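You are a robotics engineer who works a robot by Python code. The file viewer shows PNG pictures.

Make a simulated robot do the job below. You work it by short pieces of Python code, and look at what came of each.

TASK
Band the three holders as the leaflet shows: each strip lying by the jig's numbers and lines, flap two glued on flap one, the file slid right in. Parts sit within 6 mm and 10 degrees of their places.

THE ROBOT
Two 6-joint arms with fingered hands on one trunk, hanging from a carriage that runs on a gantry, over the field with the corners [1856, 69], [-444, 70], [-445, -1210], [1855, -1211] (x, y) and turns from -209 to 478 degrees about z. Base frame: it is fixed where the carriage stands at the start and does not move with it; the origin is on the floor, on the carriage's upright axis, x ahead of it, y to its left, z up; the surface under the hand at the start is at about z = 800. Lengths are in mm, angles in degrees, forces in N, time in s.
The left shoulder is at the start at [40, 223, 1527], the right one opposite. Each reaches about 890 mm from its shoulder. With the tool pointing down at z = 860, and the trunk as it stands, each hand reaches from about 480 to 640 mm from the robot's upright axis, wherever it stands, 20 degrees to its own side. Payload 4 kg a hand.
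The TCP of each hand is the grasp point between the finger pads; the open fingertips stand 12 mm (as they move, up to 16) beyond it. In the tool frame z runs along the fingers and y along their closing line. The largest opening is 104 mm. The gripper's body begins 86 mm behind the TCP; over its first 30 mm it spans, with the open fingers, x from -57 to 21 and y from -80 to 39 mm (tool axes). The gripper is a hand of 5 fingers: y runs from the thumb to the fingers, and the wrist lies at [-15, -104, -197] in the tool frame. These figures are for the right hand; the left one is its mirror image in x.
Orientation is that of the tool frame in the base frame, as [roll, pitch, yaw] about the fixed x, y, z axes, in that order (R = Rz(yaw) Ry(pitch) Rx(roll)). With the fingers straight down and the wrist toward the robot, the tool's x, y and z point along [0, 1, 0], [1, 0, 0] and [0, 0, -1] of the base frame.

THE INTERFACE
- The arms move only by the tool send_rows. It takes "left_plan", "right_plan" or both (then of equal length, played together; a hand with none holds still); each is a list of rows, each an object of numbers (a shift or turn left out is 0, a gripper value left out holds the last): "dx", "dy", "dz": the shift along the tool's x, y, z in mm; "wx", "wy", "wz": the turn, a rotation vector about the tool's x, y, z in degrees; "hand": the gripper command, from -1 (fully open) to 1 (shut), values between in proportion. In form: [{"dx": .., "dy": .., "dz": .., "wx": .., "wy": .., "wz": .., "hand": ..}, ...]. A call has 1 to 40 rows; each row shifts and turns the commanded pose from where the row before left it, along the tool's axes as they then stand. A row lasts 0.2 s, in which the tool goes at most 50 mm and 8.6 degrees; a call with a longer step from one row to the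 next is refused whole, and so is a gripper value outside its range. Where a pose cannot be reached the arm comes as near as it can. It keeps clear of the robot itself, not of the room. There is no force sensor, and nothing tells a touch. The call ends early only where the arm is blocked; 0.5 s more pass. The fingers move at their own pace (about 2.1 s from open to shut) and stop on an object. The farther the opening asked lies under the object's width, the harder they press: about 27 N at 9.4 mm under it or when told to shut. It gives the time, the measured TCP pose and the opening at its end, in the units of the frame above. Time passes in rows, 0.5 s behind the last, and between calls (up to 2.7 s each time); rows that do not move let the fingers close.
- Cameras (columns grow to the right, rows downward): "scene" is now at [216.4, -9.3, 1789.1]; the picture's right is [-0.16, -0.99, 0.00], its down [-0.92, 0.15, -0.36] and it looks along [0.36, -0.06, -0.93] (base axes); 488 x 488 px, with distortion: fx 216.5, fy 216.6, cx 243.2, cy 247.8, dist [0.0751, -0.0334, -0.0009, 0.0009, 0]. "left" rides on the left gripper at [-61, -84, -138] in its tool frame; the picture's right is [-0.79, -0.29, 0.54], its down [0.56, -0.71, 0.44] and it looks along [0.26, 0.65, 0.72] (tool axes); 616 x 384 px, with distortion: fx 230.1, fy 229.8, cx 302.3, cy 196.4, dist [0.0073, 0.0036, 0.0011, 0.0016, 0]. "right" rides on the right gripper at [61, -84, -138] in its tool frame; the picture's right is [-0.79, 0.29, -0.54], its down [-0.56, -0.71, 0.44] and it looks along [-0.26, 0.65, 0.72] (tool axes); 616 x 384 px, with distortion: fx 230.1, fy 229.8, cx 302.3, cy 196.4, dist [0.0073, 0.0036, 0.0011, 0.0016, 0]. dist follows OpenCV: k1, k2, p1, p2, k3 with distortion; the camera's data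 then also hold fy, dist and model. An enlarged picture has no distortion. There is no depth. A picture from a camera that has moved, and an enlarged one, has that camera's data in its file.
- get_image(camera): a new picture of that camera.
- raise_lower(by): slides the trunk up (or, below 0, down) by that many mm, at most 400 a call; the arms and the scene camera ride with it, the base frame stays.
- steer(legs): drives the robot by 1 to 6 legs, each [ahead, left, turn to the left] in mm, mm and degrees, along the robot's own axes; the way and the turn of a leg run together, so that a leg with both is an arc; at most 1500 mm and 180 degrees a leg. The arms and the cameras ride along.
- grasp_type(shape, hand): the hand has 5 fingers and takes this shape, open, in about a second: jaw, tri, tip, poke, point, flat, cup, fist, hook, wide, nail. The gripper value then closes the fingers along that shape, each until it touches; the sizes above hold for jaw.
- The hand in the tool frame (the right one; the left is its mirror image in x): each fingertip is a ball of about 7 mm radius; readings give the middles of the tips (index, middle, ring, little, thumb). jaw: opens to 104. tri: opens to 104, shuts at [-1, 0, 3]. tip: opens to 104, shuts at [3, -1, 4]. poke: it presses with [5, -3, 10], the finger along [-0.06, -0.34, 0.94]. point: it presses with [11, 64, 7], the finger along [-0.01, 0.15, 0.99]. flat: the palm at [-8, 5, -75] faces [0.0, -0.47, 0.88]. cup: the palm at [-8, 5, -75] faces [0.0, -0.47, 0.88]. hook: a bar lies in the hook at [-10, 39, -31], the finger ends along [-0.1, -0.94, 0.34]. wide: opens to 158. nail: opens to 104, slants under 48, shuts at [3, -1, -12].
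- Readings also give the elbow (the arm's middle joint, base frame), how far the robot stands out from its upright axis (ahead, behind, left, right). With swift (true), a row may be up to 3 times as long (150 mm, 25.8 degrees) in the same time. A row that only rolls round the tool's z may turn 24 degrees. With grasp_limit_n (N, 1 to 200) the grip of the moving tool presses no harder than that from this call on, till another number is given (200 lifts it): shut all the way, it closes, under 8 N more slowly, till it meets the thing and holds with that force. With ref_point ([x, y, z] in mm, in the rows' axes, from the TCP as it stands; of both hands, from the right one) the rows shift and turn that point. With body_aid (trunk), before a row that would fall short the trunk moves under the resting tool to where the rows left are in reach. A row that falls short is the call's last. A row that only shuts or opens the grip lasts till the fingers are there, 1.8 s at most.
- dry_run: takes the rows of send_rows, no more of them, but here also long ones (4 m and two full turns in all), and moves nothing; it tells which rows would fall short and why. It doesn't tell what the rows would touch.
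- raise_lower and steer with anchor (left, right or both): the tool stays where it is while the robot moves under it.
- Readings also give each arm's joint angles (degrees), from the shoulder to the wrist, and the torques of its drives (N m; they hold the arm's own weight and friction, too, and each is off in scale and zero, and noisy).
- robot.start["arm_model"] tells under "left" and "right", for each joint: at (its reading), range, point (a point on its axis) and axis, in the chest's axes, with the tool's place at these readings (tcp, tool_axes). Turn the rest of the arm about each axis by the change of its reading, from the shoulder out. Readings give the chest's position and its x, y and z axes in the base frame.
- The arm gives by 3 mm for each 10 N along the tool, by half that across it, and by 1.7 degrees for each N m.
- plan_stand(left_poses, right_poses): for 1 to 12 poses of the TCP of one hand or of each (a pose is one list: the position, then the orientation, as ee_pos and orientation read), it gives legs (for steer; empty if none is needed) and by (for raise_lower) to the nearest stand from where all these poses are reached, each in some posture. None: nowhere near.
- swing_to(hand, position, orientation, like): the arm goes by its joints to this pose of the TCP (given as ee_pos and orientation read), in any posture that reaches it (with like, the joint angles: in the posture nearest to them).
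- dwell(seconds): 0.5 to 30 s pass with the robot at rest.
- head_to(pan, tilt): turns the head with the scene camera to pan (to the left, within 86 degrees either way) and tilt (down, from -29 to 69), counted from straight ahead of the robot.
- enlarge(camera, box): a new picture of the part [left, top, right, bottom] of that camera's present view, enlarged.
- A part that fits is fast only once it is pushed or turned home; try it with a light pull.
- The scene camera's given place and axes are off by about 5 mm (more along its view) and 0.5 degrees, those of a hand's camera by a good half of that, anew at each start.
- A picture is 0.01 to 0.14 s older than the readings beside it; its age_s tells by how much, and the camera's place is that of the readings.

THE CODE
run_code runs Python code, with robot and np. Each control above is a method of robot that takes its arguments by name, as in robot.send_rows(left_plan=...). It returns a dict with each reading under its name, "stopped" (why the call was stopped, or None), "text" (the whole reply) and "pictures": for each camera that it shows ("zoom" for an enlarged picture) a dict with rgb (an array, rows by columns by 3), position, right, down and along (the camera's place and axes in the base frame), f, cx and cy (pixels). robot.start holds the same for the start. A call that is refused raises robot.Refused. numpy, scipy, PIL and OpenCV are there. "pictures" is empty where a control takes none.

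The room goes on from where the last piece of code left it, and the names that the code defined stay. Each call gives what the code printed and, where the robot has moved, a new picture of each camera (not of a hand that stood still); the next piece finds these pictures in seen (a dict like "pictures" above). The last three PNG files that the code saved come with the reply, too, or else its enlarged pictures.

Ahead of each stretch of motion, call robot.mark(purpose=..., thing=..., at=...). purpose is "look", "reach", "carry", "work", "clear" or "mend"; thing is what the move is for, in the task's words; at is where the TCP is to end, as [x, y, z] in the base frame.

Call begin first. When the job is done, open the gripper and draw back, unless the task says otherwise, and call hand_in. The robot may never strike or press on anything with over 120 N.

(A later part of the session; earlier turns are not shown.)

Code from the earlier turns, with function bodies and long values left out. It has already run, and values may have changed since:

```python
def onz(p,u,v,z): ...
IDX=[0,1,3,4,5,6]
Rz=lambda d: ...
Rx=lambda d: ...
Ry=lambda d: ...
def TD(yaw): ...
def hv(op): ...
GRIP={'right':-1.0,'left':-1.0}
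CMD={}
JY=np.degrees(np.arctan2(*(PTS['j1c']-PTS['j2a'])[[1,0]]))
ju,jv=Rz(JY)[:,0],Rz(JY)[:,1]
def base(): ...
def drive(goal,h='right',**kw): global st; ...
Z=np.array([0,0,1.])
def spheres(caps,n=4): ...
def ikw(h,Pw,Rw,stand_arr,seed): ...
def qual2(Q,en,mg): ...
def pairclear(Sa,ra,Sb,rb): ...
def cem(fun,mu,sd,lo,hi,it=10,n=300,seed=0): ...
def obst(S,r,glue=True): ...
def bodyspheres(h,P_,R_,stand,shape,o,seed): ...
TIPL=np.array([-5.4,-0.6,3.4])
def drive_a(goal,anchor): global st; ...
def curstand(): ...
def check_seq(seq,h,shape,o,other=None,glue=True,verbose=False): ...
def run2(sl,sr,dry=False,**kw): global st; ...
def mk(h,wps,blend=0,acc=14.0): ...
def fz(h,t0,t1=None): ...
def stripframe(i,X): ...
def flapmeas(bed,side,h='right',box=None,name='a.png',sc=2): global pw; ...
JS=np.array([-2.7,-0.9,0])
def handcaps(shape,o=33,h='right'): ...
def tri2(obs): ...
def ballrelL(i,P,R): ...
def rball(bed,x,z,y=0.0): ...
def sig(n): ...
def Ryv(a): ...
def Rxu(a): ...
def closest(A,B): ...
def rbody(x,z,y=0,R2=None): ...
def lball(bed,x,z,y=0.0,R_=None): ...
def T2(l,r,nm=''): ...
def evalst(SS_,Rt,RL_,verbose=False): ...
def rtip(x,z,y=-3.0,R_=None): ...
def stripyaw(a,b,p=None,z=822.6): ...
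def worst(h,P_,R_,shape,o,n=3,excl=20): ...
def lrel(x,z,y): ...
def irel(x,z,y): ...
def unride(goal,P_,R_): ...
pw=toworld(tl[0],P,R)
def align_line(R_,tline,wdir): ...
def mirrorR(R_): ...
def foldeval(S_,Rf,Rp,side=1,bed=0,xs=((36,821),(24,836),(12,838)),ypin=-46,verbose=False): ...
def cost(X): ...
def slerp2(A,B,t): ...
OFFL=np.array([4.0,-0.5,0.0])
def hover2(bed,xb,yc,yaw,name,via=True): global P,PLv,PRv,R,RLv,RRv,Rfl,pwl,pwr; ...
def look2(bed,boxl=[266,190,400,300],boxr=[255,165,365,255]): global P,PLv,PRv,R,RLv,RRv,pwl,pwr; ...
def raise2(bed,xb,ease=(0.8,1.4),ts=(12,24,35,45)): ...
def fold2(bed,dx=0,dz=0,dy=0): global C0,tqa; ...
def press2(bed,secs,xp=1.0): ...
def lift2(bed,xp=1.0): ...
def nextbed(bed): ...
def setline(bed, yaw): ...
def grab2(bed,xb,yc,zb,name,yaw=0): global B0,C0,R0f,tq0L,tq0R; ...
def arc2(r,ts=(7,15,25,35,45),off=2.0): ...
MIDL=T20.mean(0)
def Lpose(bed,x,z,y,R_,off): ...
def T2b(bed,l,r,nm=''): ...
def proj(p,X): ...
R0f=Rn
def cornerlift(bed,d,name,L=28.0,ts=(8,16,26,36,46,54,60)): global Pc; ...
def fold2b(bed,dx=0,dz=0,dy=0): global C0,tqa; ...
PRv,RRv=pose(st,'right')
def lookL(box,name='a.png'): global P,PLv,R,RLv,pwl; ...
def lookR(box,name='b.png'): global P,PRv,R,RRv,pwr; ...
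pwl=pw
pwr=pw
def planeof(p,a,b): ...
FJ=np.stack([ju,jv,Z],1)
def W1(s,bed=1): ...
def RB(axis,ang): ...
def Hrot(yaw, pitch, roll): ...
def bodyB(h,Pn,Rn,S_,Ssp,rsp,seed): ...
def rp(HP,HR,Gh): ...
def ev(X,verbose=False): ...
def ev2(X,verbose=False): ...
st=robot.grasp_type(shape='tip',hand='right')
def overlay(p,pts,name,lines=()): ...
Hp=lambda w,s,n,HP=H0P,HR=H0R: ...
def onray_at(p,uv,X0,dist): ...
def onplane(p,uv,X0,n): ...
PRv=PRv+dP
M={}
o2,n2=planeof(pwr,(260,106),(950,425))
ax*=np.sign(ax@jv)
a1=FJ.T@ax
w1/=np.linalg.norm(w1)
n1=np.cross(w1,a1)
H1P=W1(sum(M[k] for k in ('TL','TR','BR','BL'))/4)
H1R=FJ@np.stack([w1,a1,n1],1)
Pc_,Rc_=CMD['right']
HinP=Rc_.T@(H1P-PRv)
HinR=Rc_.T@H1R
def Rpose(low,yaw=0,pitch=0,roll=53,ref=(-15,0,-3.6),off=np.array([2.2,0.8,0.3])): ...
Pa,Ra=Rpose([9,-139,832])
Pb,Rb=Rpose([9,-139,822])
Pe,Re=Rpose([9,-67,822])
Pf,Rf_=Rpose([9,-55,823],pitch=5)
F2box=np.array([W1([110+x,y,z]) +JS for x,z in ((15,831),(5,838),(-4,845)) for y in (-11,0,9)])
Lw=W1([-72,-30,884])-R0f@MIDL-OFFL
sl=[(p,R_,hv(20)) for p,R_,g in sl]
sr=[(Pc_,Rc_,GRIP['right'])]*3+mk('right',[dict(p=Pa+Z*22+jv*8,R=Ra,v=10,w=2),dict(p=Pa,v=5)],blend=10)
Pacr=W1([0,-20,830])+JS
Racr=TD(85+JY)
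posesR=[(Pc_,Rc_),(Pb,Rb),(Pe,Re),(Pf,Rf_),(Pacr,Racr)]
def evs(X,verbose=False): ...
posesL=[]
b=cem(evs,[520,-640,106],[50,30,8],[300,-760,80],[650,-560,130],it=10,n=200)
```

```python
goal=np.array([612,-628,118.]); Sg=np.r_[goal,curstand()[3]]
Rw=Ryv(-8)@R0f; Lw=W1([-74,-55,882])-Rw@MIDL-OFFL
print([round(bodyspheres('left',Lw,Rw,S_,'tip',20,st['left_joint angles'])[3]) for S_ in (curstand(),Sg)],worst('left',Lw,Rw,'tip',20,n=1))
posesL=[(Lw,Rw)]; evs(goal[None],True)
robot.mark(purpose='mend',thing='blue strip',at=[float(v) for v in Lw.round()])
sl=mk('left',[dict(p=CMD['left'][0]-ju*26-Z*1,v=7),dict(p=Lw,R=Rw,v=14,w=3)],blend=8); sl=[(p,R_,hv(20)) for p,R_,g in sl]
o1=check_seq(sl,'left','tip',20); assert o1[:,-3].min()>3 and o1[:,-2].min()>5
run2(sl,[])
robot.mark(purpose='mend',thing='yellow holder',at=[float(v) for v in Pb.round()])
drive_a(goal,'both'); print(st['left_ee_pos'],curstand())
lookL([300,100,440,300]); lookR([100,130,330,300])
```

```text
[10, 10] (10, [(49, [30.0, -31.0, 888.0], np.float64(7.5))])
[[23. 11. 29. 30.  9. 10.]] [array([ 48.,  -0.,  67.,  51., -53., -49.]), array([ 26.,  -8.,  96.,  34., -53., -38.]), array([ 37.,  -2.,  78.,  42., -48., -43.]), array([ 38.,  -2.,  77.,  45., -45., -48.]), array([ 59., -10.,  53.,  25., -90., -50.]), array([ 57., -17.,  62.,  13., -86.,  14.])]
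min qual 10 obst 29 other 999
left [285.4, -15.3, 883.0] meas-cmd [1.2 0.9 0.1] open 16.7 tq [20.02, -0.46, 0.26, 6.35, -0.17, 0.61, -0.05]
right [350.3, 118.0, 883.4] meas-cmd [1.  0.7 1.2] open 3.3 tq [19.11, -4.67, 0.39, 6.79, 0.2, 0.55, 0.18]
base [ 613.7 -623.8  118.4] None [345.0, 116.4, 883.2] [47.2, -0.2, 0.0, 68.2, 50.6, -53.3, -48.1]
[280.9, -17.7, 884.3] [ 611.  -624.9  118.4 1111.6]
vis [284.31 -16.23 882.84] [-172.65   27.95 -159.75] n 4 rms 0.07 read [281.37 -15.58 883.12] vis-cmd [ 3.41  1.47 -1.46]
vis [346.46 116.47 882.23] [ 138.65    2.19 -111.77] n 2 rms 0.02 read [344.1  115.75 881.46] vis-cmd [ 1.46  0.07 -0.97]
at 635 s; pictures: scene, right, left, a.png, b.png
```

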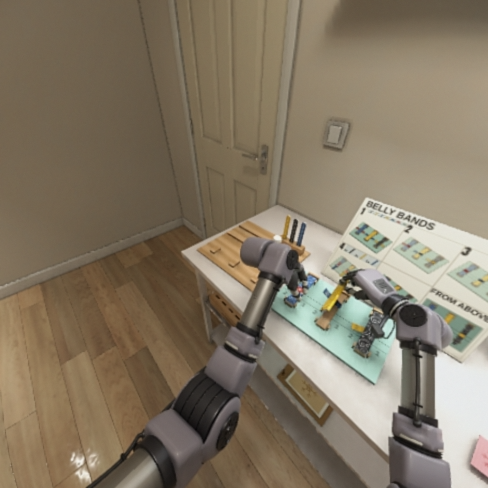

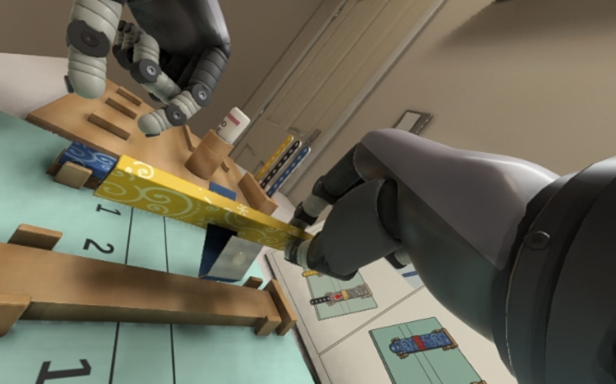

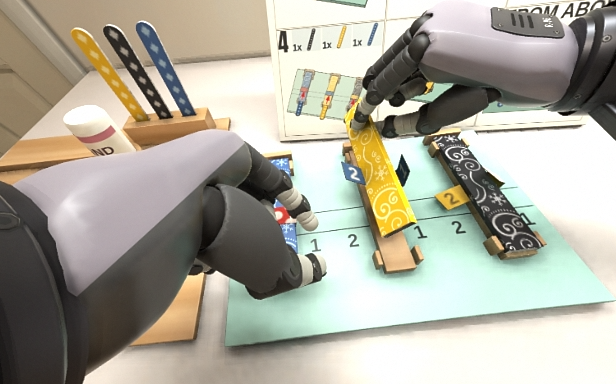

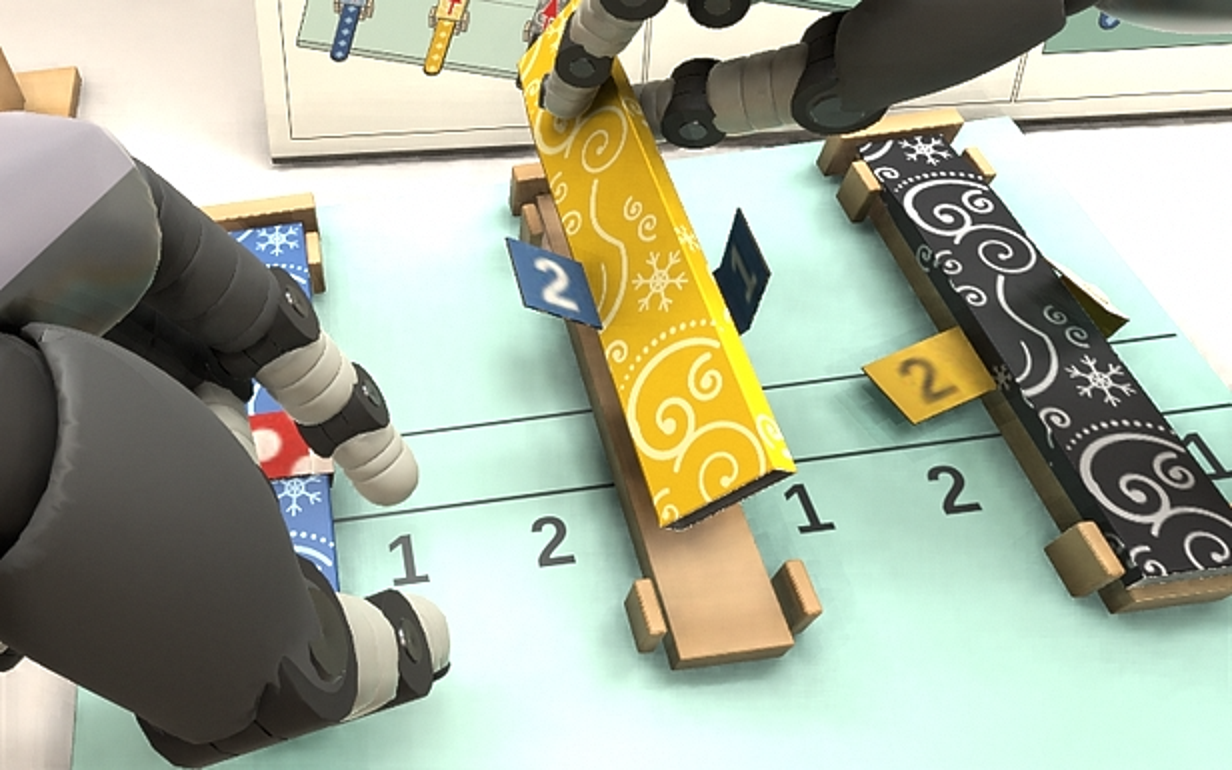

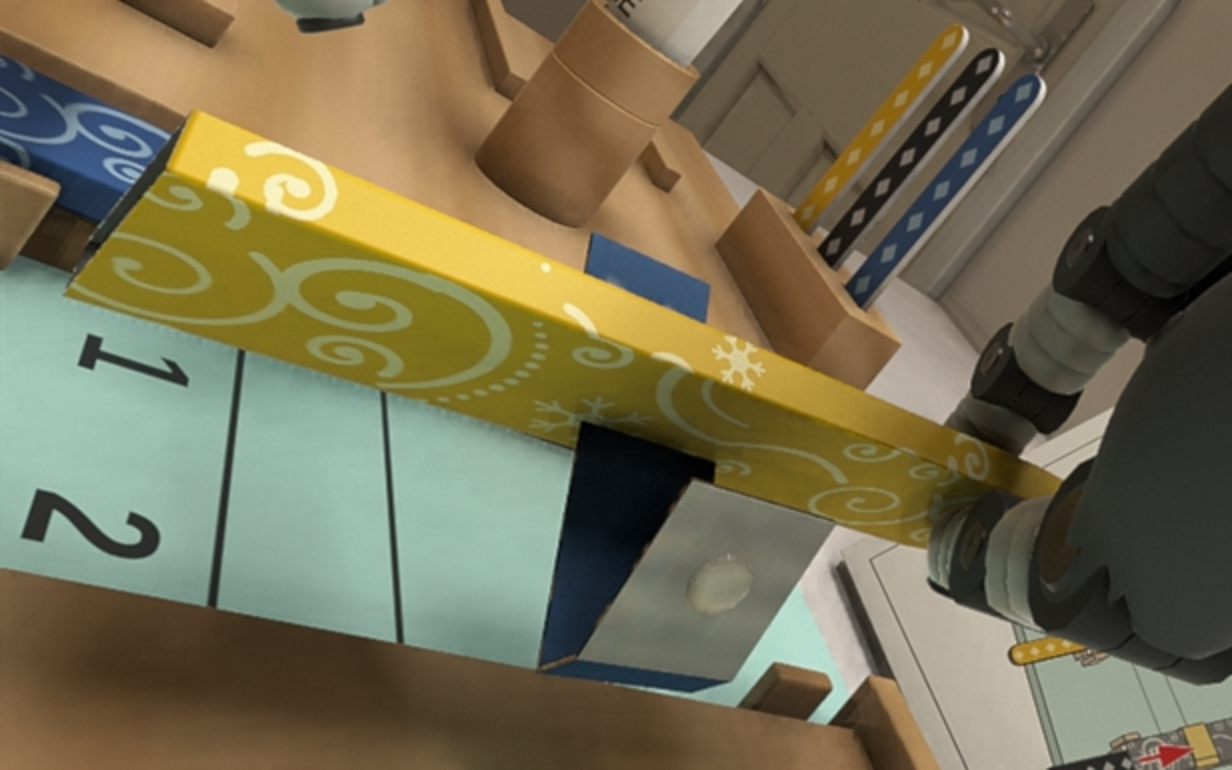

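```python
def holderfit(cs,el,er,bed=1):
    M={k:T2b(bed,l,r,k) for k,(l,r) in cs.items()}
    o1,n1=planeof(pwl,*el); o2,n2=planeof(pwr,*er); ax=np.cross(n1,n2); ax/=np.linalg.norm(ax); ax*=np.sign(ax@jv); a1=FJ.T@ax
    w1=M['BR']-M['BL']+(M['TR']-M['TL'] if 'TL' in M else 0); w1-=a1*(a1@w1); w1/=np.linalg.norm(w1); n1=np.cross(w1,a1)
    HR=FJ@np.stack([w1,a1,n1],1); loc=dict(TL=(-15,0,3.6),TR=(15,0,3.6),BR=(15,0,-3.6),BL=(-15,0,-3.6))
    HP=np.mean([W1(M[k],bed)-HR@np.array(loc[k]) for k in M],0)
    print('axis',a1,'w',w1,'roll %.0f yaw %.1f pitch %.1f'%(np.degrees(np.arctan2(w1[2],np.hypot(*w1[:2]))),np.degrees(np.arctan2(-a1[0],a1[1])),np.degrees(np.arcsin(a1[2]))))
    for k in (0,4): print(HR.T@(PRv+RRv@np.array(st['right_fingertips'][k])-HP))
    return HP,HR
H1P,H1R=holderfit(dict(TR=((776,469),(192,110)),BR=((795,471),(167,170)),BL=((682,530),(64,296))),((776,469),(620,75)),((192,110),(950,430)))
Pc_,Rc_=CMD['right']; HinP=Rc_.T@(H1P-PRv); HinR=Rc_.T@H1R
Pa,Ra=Rpose([9,-140,833],roll=52); Pb,Rb=Rpose([9,-140,822],roll=52); Pe,Re=Rpose([9,-67,822],roll=52)
for P_,R_ in ((Pb,Rb),(Pe,Re)):
    B=bodyspheres('right',P_,R_,curstand(),'tip',5,st['right_joint angles']); print(P_.round(),B[2].round(),worst('right',P_,R_,'tip',5,n=2,excl=30),closest(B,(F2box,np.ones(9)))[0])
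sr=mk('right',[dict(p=Pa+Z*24+jv*8,R=Ra,v=12,w=2),dict(p=Pa,v=5)],blend=10)
o2=check_seq(sr,'right','tip',5,other=bodyspheres('left',*CMD['left'],curstand(),'tip',20,st['left_joint angles'])[:2])
if o2[:,-3].min()>2:
    run2([],sr); lookL([330,170,470,380]); lookR([100,130,330,300])
```

```text
TR [ -3.4 -47.6 882.9] [0.14, 0.14]
BR [  1.8 -47.  879.1] [0.05, 0.05]
BL [-15.  -46.3 854.8] [0.08, 0.08]
axis [-0.    1.    0.05] w [ 0.57 -0.04  0.82] roll 55 yaw 0.1 pitch 3.0
[  1.64 117.37   9.93]
[  1.82 116.19  -7.08]
[378.  26. 843.] [ 28.  -2.   0.  93.  48. -57. -40.] (25, [(10, [199.0, -62.0, 862.0], np.float64(20.0)), (14, [157.0, -37.0, 845.0], np.float64(13.0))]) 34.9
[371.  99. 843.] [ 40.   3.   0.  73.  57. -52. -48.] (29, [(10, [199.0, 11.0, 862.0], np.float64(20.0)), (14, [157.0, 36.0, 845.0], np.float64(13.0))]) 2.6
min qual 25 obst 5 other 72
left [280.6, -18.0, 884.1] meas-cmd [-0.3 -0.3 -0.2] open 16.7 tq [22.06, -3.78, -0.08, 7.38, -0.32, 0.63, -0.07]
right [380.0, 25.8, 853.7] meas-cmd [ 1.7 -0.   0. ] open 3.3 tq [14.48, -1.66, 0.3, 5.96, 0.11, 0.69, 0.18]
vis [284.43 -16.82 882.87] [-172.64   27.95 -159.77] n 2 rms 0.03 read [280.93 -15.91 882.92] vis-cmd [ 3.53  0.88 -1.43]
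vis [381.01  25.31 852.6 ] [ 136.91   -1.85 -111.74] n 2 rms 0.04 read [378.89  25.01 851.87] vis-cmd [ 2.68 -0.53 -1.07]
at 638 s; pictures: scene, right, a.png, b.png
```

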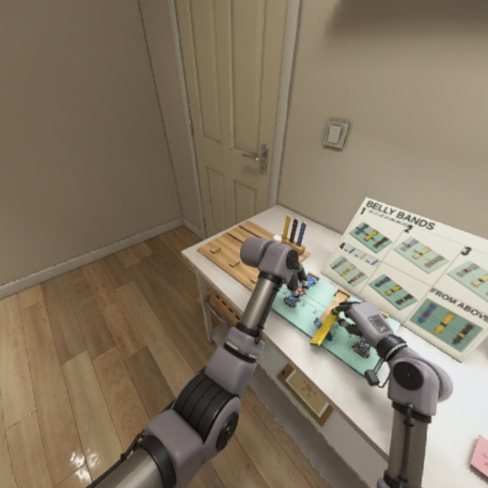

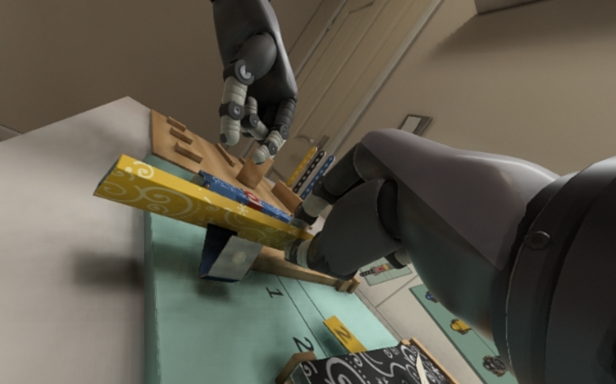

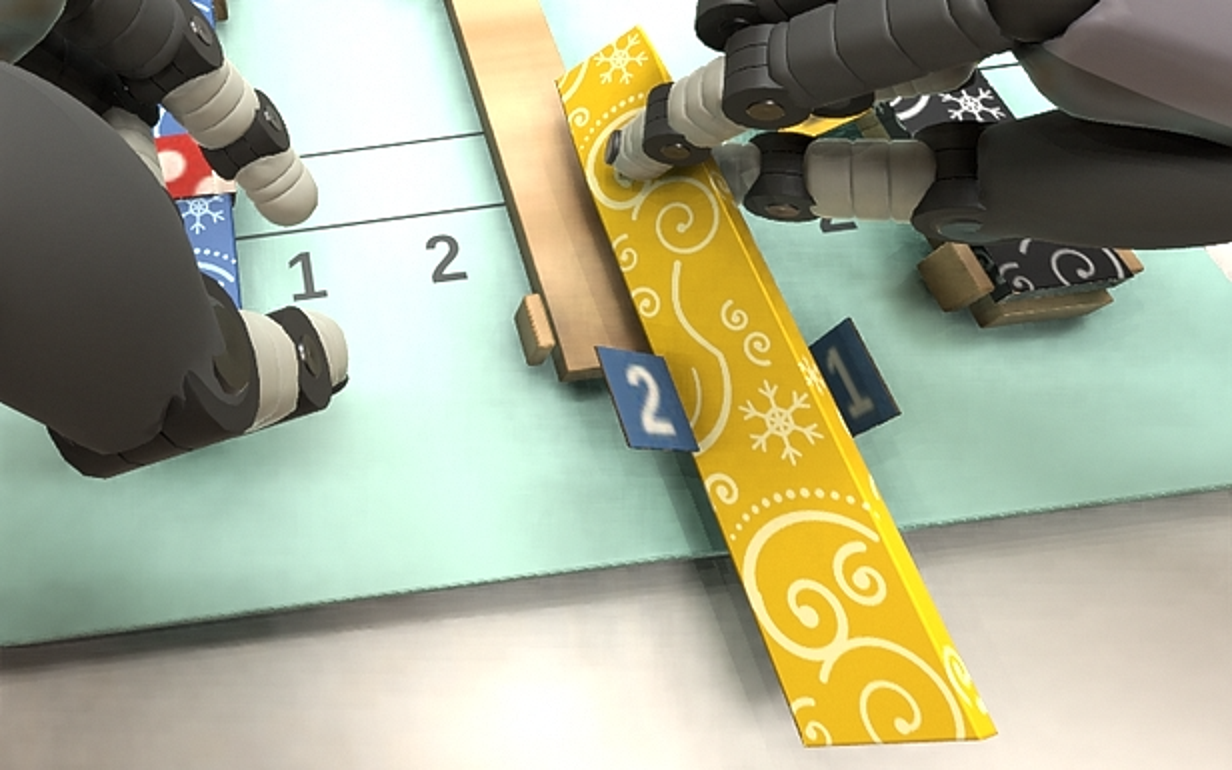

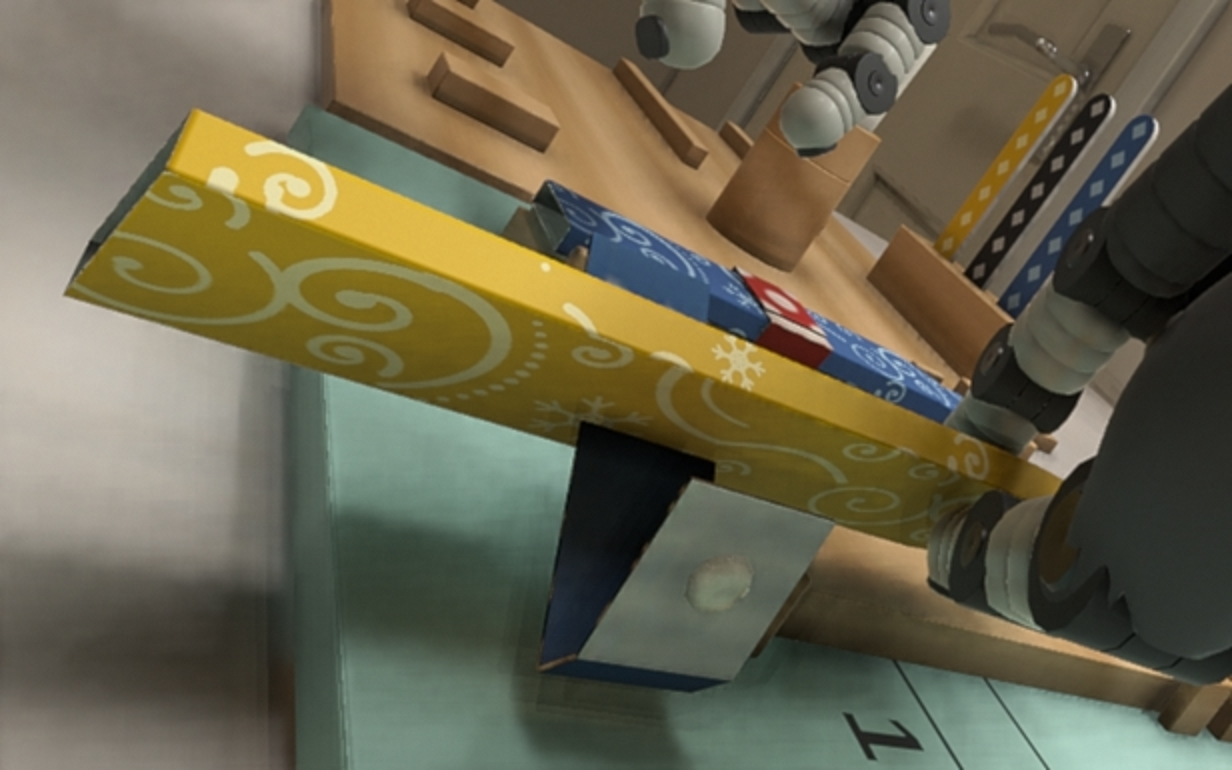

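```python
HPn=PRv+CMD['right'][1]@HinP; HRn=CMD['right'][1]@HinR
for nm,v in [('low front',(-15,0,-3.6)),('low rear',(-15,157,0)),('root',(-6.7,72.5,-3.6))]: print(nm,stripframe(1,HPn+HRn@np.array(v)).round(1))
print('guide L',[stripframe(1,onz(pwl,u/2,v/2,828)).round(1) for u,v in ((540,346),(554,344),(538,294))],'bed',stripframe(1,onz(pwl,566/2,370/2,822)).round(1))
off=np.array([2.6,0,-0.6])
Pb,Rb=Rpose([9.5,-139,821.3],roll=54.5,off=off)
robot.mark(purpose='mend',thing='yellow holder',at=[float(v) for v in (Pb+jv*73).round()])
tqr=list(st['right_joint torques'])
sr=mk('right',[dict(p=Pb,R=Rb,v=3,w=1),dict(p=Pb+jv*28,v=2)])
print(len(sr)); run2([],sr); print(fz('right',tqr)[1])
lookL([330,170,470,380]); lookR([100,130,330,300])
```

```text
low front [   9.4 -141.4  831.6]
low rear [  6.5  15.6 833.8]
root [ 14.5 -68.9 838.2]
guide L [array([-20.4, -60.2, 828. ]), array([-16.9, -60.1, 828. ]), array([-17.1, -47. , 828. ])] bed [-14.1 -65.1 822. ]
18
left [280.5, -18.1, 884.1] meas-cmd [-0.4 -0.4 -0.2] open 16.7 tq [21.96, -3.57, -0.18, 7.12, -0.27, 0.64, -0.07]
right [374.3, 55.3, 842.2] meas-cmd [-0.5 -0.2 -1. ] open 1.6 tq [16.21, -0.44, 0.34, 6.15, 0.13, 0.68, 0.15]
[-2.6 13.5  nan -0.4 -0.2  0.1  nan]
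vis [284.45 -16.57 882.72] [-172.65   27.95 -159.74] n 3 rms 0.05 read [280.9  -16.   883.02] vis-cmd [ 3.55  1.13 -1.58]
vis [376.37  55.16 842.11] [ 139.2    -0.69 -111.81] n 2 rms 0.02 read [373.16  55.27 842.38] vis-cmd [ 1.61 -0.32 -1.1 ]
at 642 s; pictures: scene, right, a.png, b.png
```

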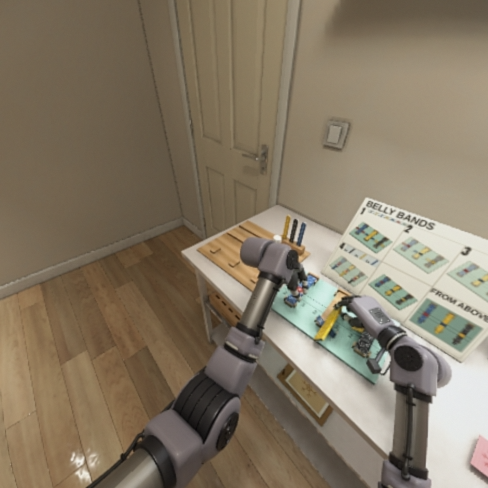

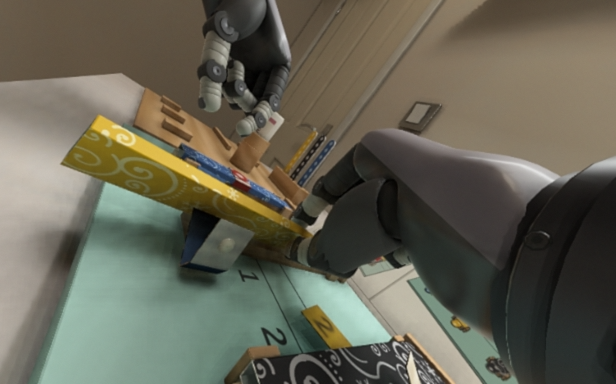

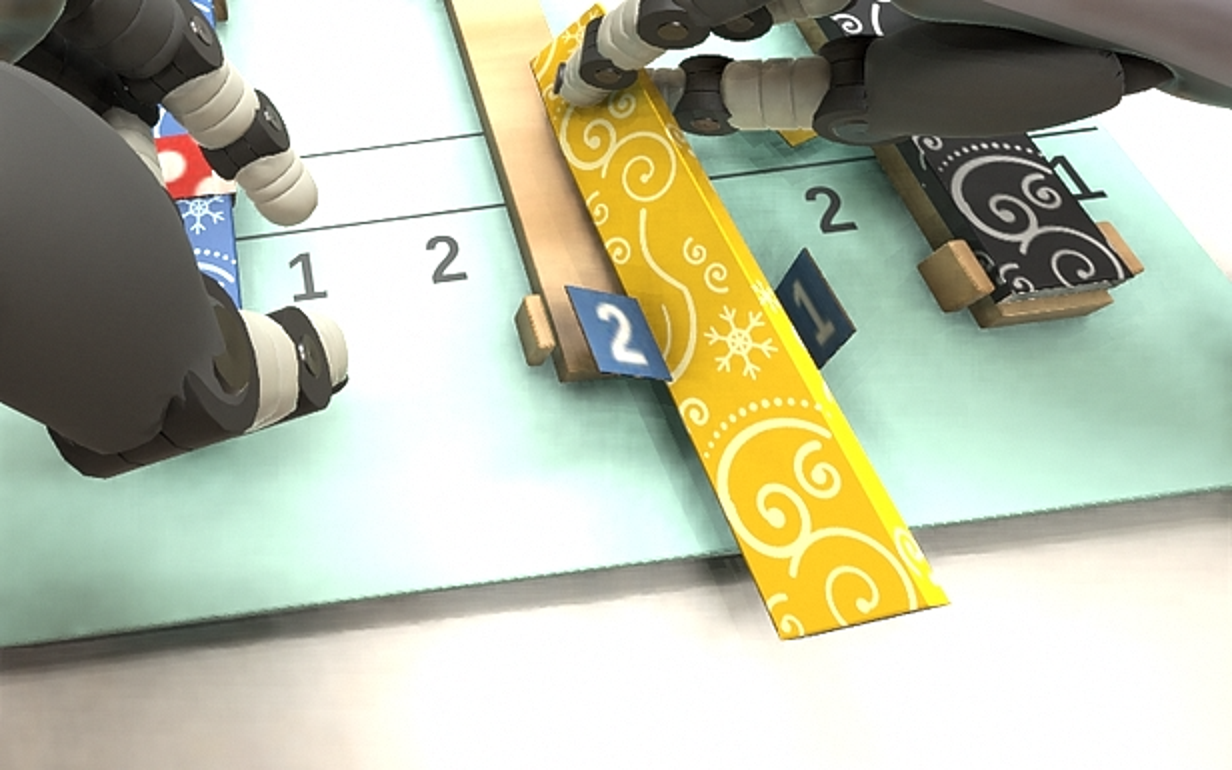

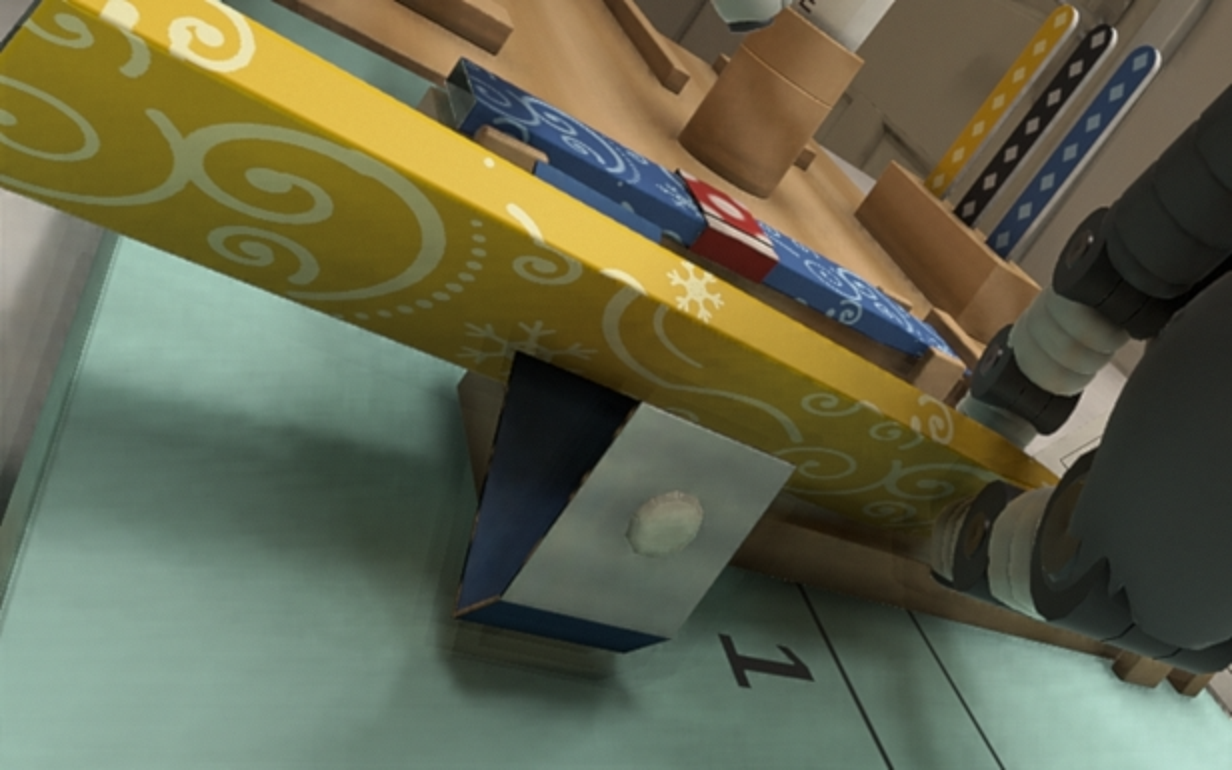

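```python
P,R=PRv,RRv; flapmeas(1,-1,h='right',box=[50,100,330,300],name='b.png',sc=2); pwr=pw
print(st['right_fingertips'])
```

```text
[[6.1, 4.9, 4.2], [-10.0, -3.3, -53.2], [-26.9, -6.7, -61.5], [-41.8, -8.9, -66.3], [-0.6, -11.2, 3.8]]
at 642 s; pictures: b.png
```

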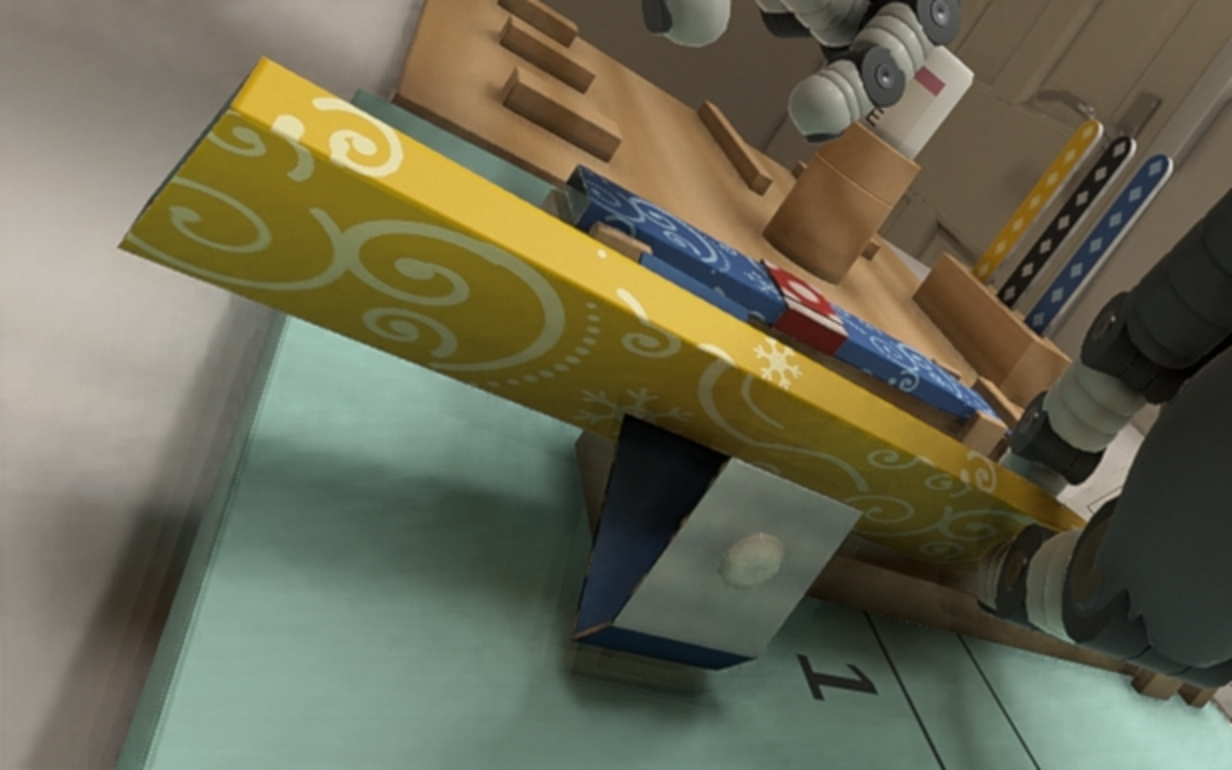

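```python
H1P,H1R=holderfit(dict(TR=((926,607),(265,56)),BR=((950,603),(229,105)),BL=((790,640),(118,246))),((926,607),(640,75)),((265,56),(1000,462)))
Pc_,Rc_=CMD['right']; HinP=Rc_.T@(H1P-PRv); HinR=Rc_.T@H1R
print(stripframe(1,H1P))
SP_,rP_=spheres(handcaps('point',0,'left'),4); SK_,rK_=spheres(handcaps('poke',0,'left'),4); SR_,rR_=spheres(handcaps('tip',3,'right'),3)
HS=np.array([[w,s,0] for w in (-11.4,0,11.4) for s in np.arange(0,158,6.)]); 
F1S=np.array([[w,s,n] for w,n in ((19.8,-19.2),(13,-25),(6,-31),(1.6,-34.8)) for s in (51.5,57,62,67,72)])
def evp(X,shape,verbose=False):
    n=len(X); S_=np.c_[X[:,:3],np.full(n,curstand()[3])]; roll,lx,ly,yw=X[:,3:].T; out=[]
    HR=Hrot(0*roll,0*roll,roll); HP=W1([-11,-63,822])-HR@np.array([-15,0,3.6])
    Rr=HR@HinR.T; Pr=HP-Rr@HinP+JS; BR_=bodyB('right',Pr,Rr,S_,SR_,rR_,st['right_joint angles']); far=np.r_[np.linalg.norm(SR_,axis=1)>30,np.ones(BR_[0].shape[1]-len(SR_),bool)]
    out+=[BR_[3],obst(BR_[0][:,far],BR_[1][far]).min(1)*2]
    Sx,rx,tip,fd=(SP_,rP_,np.array([-11,63,0.]),np.array([0,.15,.99])) if shape=='point' else (SK_,rK_,TIPL,np.array([.06,-.34,.94]))
    base_=align_line(TD(JY),fd/np.linalg.norm(fd),[0,0,-1])
    RL=FJ@RB([0,-1,0],lx)@RB([1,0,0],ly)@RB([0,0,1],yw)@FJ.T@base_
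    ball=HP+HR@np.array([-6.7+6.5,58,-3.6-7]); hs=HP[:,None]+np.einsum('nij,mj->nmi',HR,HS)+JS; fs=HP[:,None]+np.einsum('nij,mj->nmi',HR,F1S)+JS
    for k,dz in enumerate((0,-12)):
        PL_=ball+Z*dz-RL@tip+JS; BL_=bodyB('left',PL_,RL,S_,Sx,rx,st['left_joint angles']); farL=np.r_[np.linalg.norm(Sx-tip,axis=1)>18,np.ones(BL_[0].shape[1]-len(Sx),bool)]
        out+=[BL_[3],pairclear(BL_[0],BL_[1],BR_[0],BR_[1])*1.5,obst(BL_[0][:,farL],BL_[1][farL]).min(1)*2,(pairclear(BL_[0][:,farL],BL_[1][farL],hs,np.full(len(HS),3.6))+5)*3]
        if k==0: out+=[(pairclear(BL_[0],BL_[1],fs,np.full(len(F1S),0.3))+4)*3]
    if verbose: print(np.round(out).T,BR_[2][0,IDX].round(),BL_[2][0,IDX].round())
    return np.min(out,0)-0.008*np.hypot(X[:,0]-base()[0],X[:,1]-base()[1])-0.03*np.abs(X[:,2]-base()[2])-0.12*np.hypot(lx,ly)
for shape in ('point','poke'):
  for seed in (0,1):
    b=cem(lambda X:evp(X,shape),[600,-620,112,105,15,20,0],[40,25,8,8,8,10,30],[300,-760,80,90,-10,-10,-90],[750,-560,135,125,35,40,90],it=14,n=220,seed=seed); print(shape,b[0].round(1),b[1].round()); evp(b[1][None],shape,True)
```

```text
TR [  22.8 -122.5  860. ] [0.01, 0.01]
BR [  29.3 -122.6  856.4] [0.21, 0.21]
BL [  10.5 -125.2  831.1] [0.05, 0.05]
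axis [-0.03  1.   -0.07] w [0.6  0.07 0.8 ] roll 53 yaw 1.6 pitch -3.9
[  0.5  130.08   8.03]
[  0.69 130.54  -9.4 ]
[  16.94 -123.78  845.88]
point 9.0 [ 619. -599.  115.   90.    2.    8.  -54.]
[[10. 34. 10. 12. 50. 36. 21. 10. 12. 26. 10.]] [ 56. -17.  55.   6. -65. -47.] [ 58. -17.  54.  19. -91. -58.]
point 9.0 [ 621. -598.  116.   90.    2.   11.  -57.]
[[11. 35. 11. 11. 49. 36. 21. 11. 11. 25. 11.]] [ 55. -17.  55.   6. -65. -46.] [ 58. -17.  55.  20. -90. -63.]
poke 7.3 [ 660. -582.  121.   93.    0.   32.  -51.]
[[12. 37. 12. 12. 28. 27. 23. 12. 23. 12. 12.]] [ 55. -16.  57.   1. -67. -42.] [ 44. -13.  64.  60. -70. -86.]
poke 7.9 [ 626. -589.  120.   99.    1.   37.  -65.]
[[13. 40. 13. 13. 38. 28. 23. 13. 22. 16. 13.]] [ 55. -16.  57.  -2. -71. -44.] [ 49. -13.  57.  62. -76. -99.]
at 642 s; pictures: none, as the robot has not moved
```

```python
SP_,rP_=spheres(handcaps('point',0,'left'),4)
ex=np.array([[-11-t/42,63-8*t/42,-t] for t in np.arange(4,42,3.)]); SP_=np.vstack([SP_,ex]); rP_=np.r_[rP_,np.where(-ex[:,2]>12,8.5,7.)]
F1S=np.array([[w,s,n] for w,n in ((19.8,-19.2),(16,-22.3),(13,-25),(6,-31),(1.6,-34.8)) for s in (51.5,54,57,62,67,72)])
def evq(X): return evp(X,'point')+0.08*np.hypot(X[:,4],X[:,5])
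for seed in (0,1):
    b=cem(evq,[618,-605,116,95,6,20,-50],[25,15,5,5,5,8,20],[300,-760,80,90,-10,-10,-90],[750,-560,135,125,35,32,90],it=12,n=220,seed=seed); print(b[0].round(1),b[1].round()); evp(b[1][None],'point',True)
for x in ([*base(),95,8,22,-55],[*base(),92,5,22,-50],[613,-600,117,95,8,22,-55]): evp(np.array([x]),'point',True)
```

```text
8.2 [ 647. -583.  120.   97.    4.   12.  -54.]
[[ 9. 39.  9.  9. 33. 19. 10.  9. 14.  9.  9.]] [ 56. -17.  54.  -2. -68. -43.] [ 57. -17.  55.  22. -89. -63.]
8.2 [ 624. -594.  116.   94.    3.    4.  -48.]
[[ 9. 37.  9. 10. 33. 18. 12.  9.  9.  9.  9.]] [ 56. -18.  53.   2. -66. -46.] [ 59. -18.  53.  17. -92. -52.]
[[ 4. 38.  7. 35. 30. 13. 16.  7. 40.  6.  2.]] [ 60. -12.  48.   5. -65. -46.] [ 54. -18.  55.  26. -78. -66.]
[[ 7. 36.  1. 43. 29. 13. 16.  1. 47.  5.  5.]] [ 58. -12.  51.   8. -65. -47.] [ 51. -21.  60.  20. -78. -61.]
[[11. 38.  5. 35. 30. 13. 16.  5. 40.  6.  2.]] [ 56. -16.  55.   2. -68. -46.] [ 48. -17.  68.  25. -84. -64.]
at 642 s; pictures: none, as the robot has not moved
```

```python
for x in ([*base(),95,1,16,-55],[*base(),95,1,16,-65],[*base(),94,0,14,-50],[*base(),94,0,20,-70],[*base(),92,-2,18,-60]): print(x[3:]); evp(np.array([x]),'point',True)
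print(curstand(),st['trunk travel left (down, up)'])
```

```text
[95, 1, 16, -55]
[[ 4. 38.  3. 14. 32. 19.  8.  3. 17.  8. 12.]] [ 60. -12.  48.   5. -65. -46.] [ 60. -21.  47.  18. -80. -64.]
[95, 1, 16, -65]
[[  4.  38. -11.  -2.  32.  19.   9. -13.   1.   8.  11.]] [ 60. -12.  48.   5. -65. -46.] [ 69. -19.  31.  23. -77. -75.]
[94, 0, 14, -50]
[[ 5. 37.  0. 18. 32. 20.  8.  0. 21.  8. 13.]] [ 59. -12.  49.   6. -65. -47.] [ 59. -22.  50.  14. -81. -58.]
[94, 0, 20, -70]
[[  5.  37.  -8.  -2.  30.  18.  10. -10.   1.   6.  11.]] [ 59. -12.  49.   6. -65. -47.] [ 68. -19.  34.  23. -78. -81.]
[92, -2, 18, -60]
[[ 7. 36.  1. 10. 30. 19.  9.  1. 12.  6. 13.]] [ 58. -12.  51.   8. -65. -47.] [ 61. -21.  46.  16. -80. -70.]
[ 610.8 -625.   118.4 1111.6] [-366.0, 434.0]
at 642 s; pictures: none, as the robot has not moved
```

```python
goal=np.array([622,-598,117.]); prm=[95,2,15,-52]; evp(np.array([[*goal,*prm]]),'point',True)
fd=np.array([0,.15,.99]); fd/=np.linalg.norm(fd); TPT=np.array([-11,63,0.])
RLq=FJ@Ry(-prm[1])@Rx(prm[2])@Rz(prm[3])@FJ.T@align_line(TD(JY),fd,[0,0,-1])
robot.mark(purpose='mend',thing='yellow holder',at=[float(v) for v in Rpose([-13,-63,822],roll=95,ref=(-15,0,3.6))[0].round()])
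run2([],mk('right',[dict(p=CMD['right'][0]+Z*24,v=6)]))
st=robot.grasp_type(shape='point',hand='left'); GRIP['left']=-1; print(st['left_fingertips'])
drive(goal); print(st['left_ee_pos'],st['right_ee_pos'])
Ph,Rh=Rpose([-12.5,-63,828],roll=95,ref=(-15,0,3.6),off=off)
HRq=Rh@HinR; HPq=Ph+off+Rh@HinP
ballq=HPq+HRq@np.array([-0.2,58,-10.8]); Lq=ballq-RLq@fd*36-RLq@TPT-OFFL
sr=mk('right',[dict(p=Ph+Z*20,R=Rh,v=10,w=4),dict(p=Ph,v=5)],blend=8)
sl=mk('left',[dict(p=Lq+Z*22-ju*12-jv*10,R=RLq,v=9,w=4.5),dict(p=Lq,v=6)],blend=10)
o1=check_seq(sl,'left','point',0); o2=check_seq(sr,'right','tip',3); n=max(len(sl),len(sr)); print(len(sl),len(sr),o1[:,-3].round(),o2[:,-3].round())
cl=[];
for i in range(n):
    a=sl[min(i,len(sl)-1)]; b_=sr[min(i,len(sr)-1)]
    A=bodyspheres('left',a[0],a[1],curstand(),'point',0,st['left_joint angles']); B=bodyspheres('right',b_[0],b_[1],curstand(),'tip',3,st['right_joint angles'])
    hs=b_[0]+b_[1]@HinP+(b_[1]@HinR@np.vstack([HS,F1S]).T).T
    cl.append((closest(A,B)[0],closest(A,(hs,np.full(len(hs),3.6)))[0]))
print(np.array(cl).T)
```

```text
[[ 9. 38.  5. 18. 32. 19.  9.  5. 22.  8. 11.]] [ 57. -17.  53.   2. -67. -45.] [ 52. -19.  63.  17. -88. -60.]
left [280.5, -18.0, 884.1] meas-cmd [-0.4 -0.3 -0.2] open 16.7 tq [22.0, -3.63, 0.11, 7.43, -0.28, 0.6, -0.03]
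right [373.0, 54.5, 866.4] meas-cmd [-1.8 -1.  -0.8] open 1.5 tq [16.22, -1.35, 0.25, 6.12, 0.05, 0.68, 0.19]
[[-12.4, 64.6, -2.7], [9.8, -7.6, -52.2], [25.9, -10.8, -56.6], [42.1, -11.0, -63.0], [-19.4, 33.7, -28.0]]
base [ 617.3 -597.9  117.1] None
[302.5, 15.5, 883.1] [397.9, 84.3, 866.2]
min qual 5 obst 39 other 999
min qual 9 obst 5 other 999
21 15 [9. 9. 9. 9. 9. 9. 9. 9. 9. 9. 8. 8. 8. 8. 7. 7. 7. 6. 6. 5. 5.] [28. 26. 24. 22. 20. 19. 17. 16. 15. 13. 11. 10. 10.  9.  9.]
[[68.1 58.1 48.7 40.2 31.3 22.4 16.3 10.   8.5  8.5 11.7 16.6 18.9 18.5 19.7 23.9 25.6 25.6 25.2 22.7 20.8]
 [80.4 74.4 68.7 62.1 54.6 46.6 39.  31.9 25.5 20.1 19.1 21.3 25.4 28.2 31.3 30.1 26.9 22.3 16.5 10.6  4.9]]
at 646 s; pictures: scene, right, left
```

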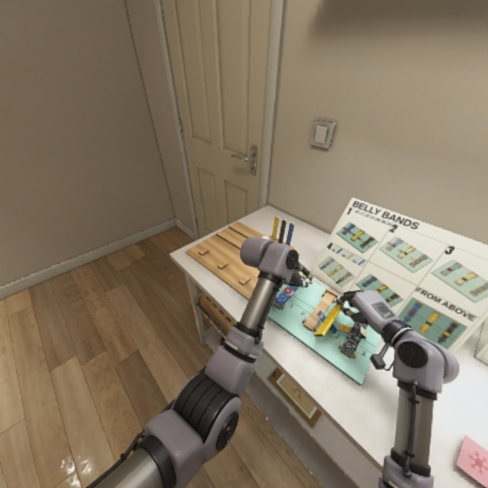

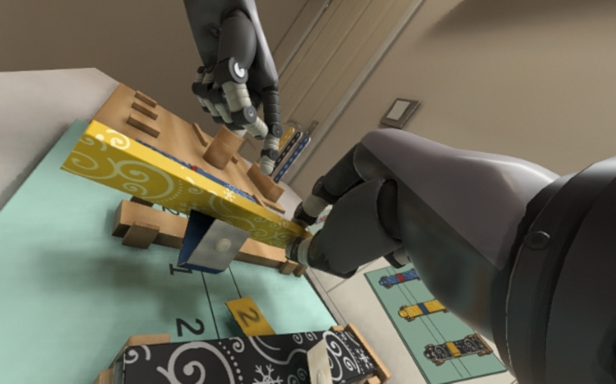

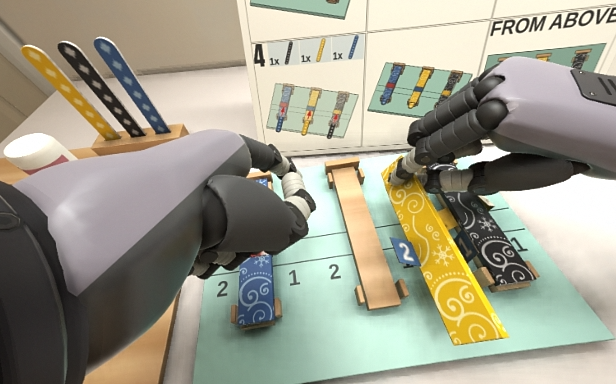

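```python
TPT=np.array([-12.4,64.6,-2.7])
Lq=ballq-RLq@fd*36-RLq@TPT-OFFL
sl=mk('left',[dict(p=Lq+Z*14-ju*14-jv*14,R=RLq,v=8,w=4.0)]); sl=[(p,R_,1.0) for p,R_,g in sl]
o1=check_seq(sl,'left','point',0); n=max(len(sl),len(sr)); print(len(sl),o1[:,-3].round())
cl=[]
for i in range(n):
    a=sl[min(i,len(sl)-1)]; b_=sr[min(i,len(sr)-1)]
    A=bodyspheres('left',a[0],a[1],curstand(),'point',0,st['left_joint angles']); B=bodyspheres('right',b_[0],b_[1],curstand(),'tip',3,st['right_joint angles'])
    hs=b_[0]+b_[1]@HinP+(b_[1]@HinR@np.vstack([HS,F1S]).T).T
    cl.append((closest(A,B)[0],closest(A,(hs,np.full(len(hs),3.6)))[0]))
cl=np.array(cl); print(cl.T)
if cl.min()>8 and o1[:,-3].min()>2:
    run2(sl,sr); print(st['left_fingertips'],st['right_fingertips'])
    lookL([250,130,470,330]); lookR([50,100,330,300])
```

```text
min qual 8 obst 50 other 999
19 [9. 9. 9. 9. 9. 9. 9. 9. 9. 9. 9. 9. 9. 9. 9. 9. 8. 8. 8.]
[[68.8 59.5 50.7 42.5 34.9 27.  20.5 14.4  9.4 10.6 10.1 12.7 15.6 19.5 21.5 24.  27.2 30.9 35.1]
 [80.8 75.  69.4 63.5 56.9 49.2 41.5 34.1 27.  20.3 17.3 17.9 20.7 24.  27.7 26.9 26.1 25.1 24.2]]
left [291.3, -18.8, 890.8] meas-cmd [0.7 1.1 1. ] open 95.9 tq [21.4, -4.1, -0.2, 6.12, -0.11, 0.53, 0.05]
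right [340.6, 114.1, 849.8] meas-cmd [0.  1.1 0.4] open 1.5 tq [18.56, -3.31, 0.19, 5.32, -0.64, 0.37, 0.16]
[[-10.5, 63.3, -0.2], [9.7, -7.0, -57.9], [25.8, -10.8, -63.3], [41.6, -10.6, -66.8], [-17.2, 31.4, -27.3]] [[6.1, 4.9, 4.2], [-10.0, -3.3, -53.2], [-26.9, -6.7, -61.5], [-41.8, -8.9, -66.3], [-1.8, -10.9, 3.3]]
vis [294.22 -19.   890.52] [177.69 -10.89 134.94] n 5 rms 0.03 read [290.73 -17.28 890.76] vis-cmd [3.59 0.94 0.74]
vis [342.59 115.08 849.03] [ 176.4    20.73 -105.04] n 2 rms 0.01 read [340.58 114.1  848.42] vis-cmd [ 2.    2.1  -0.39]
at 651 s; pictures: scene, right, left, a.png, b.png
```

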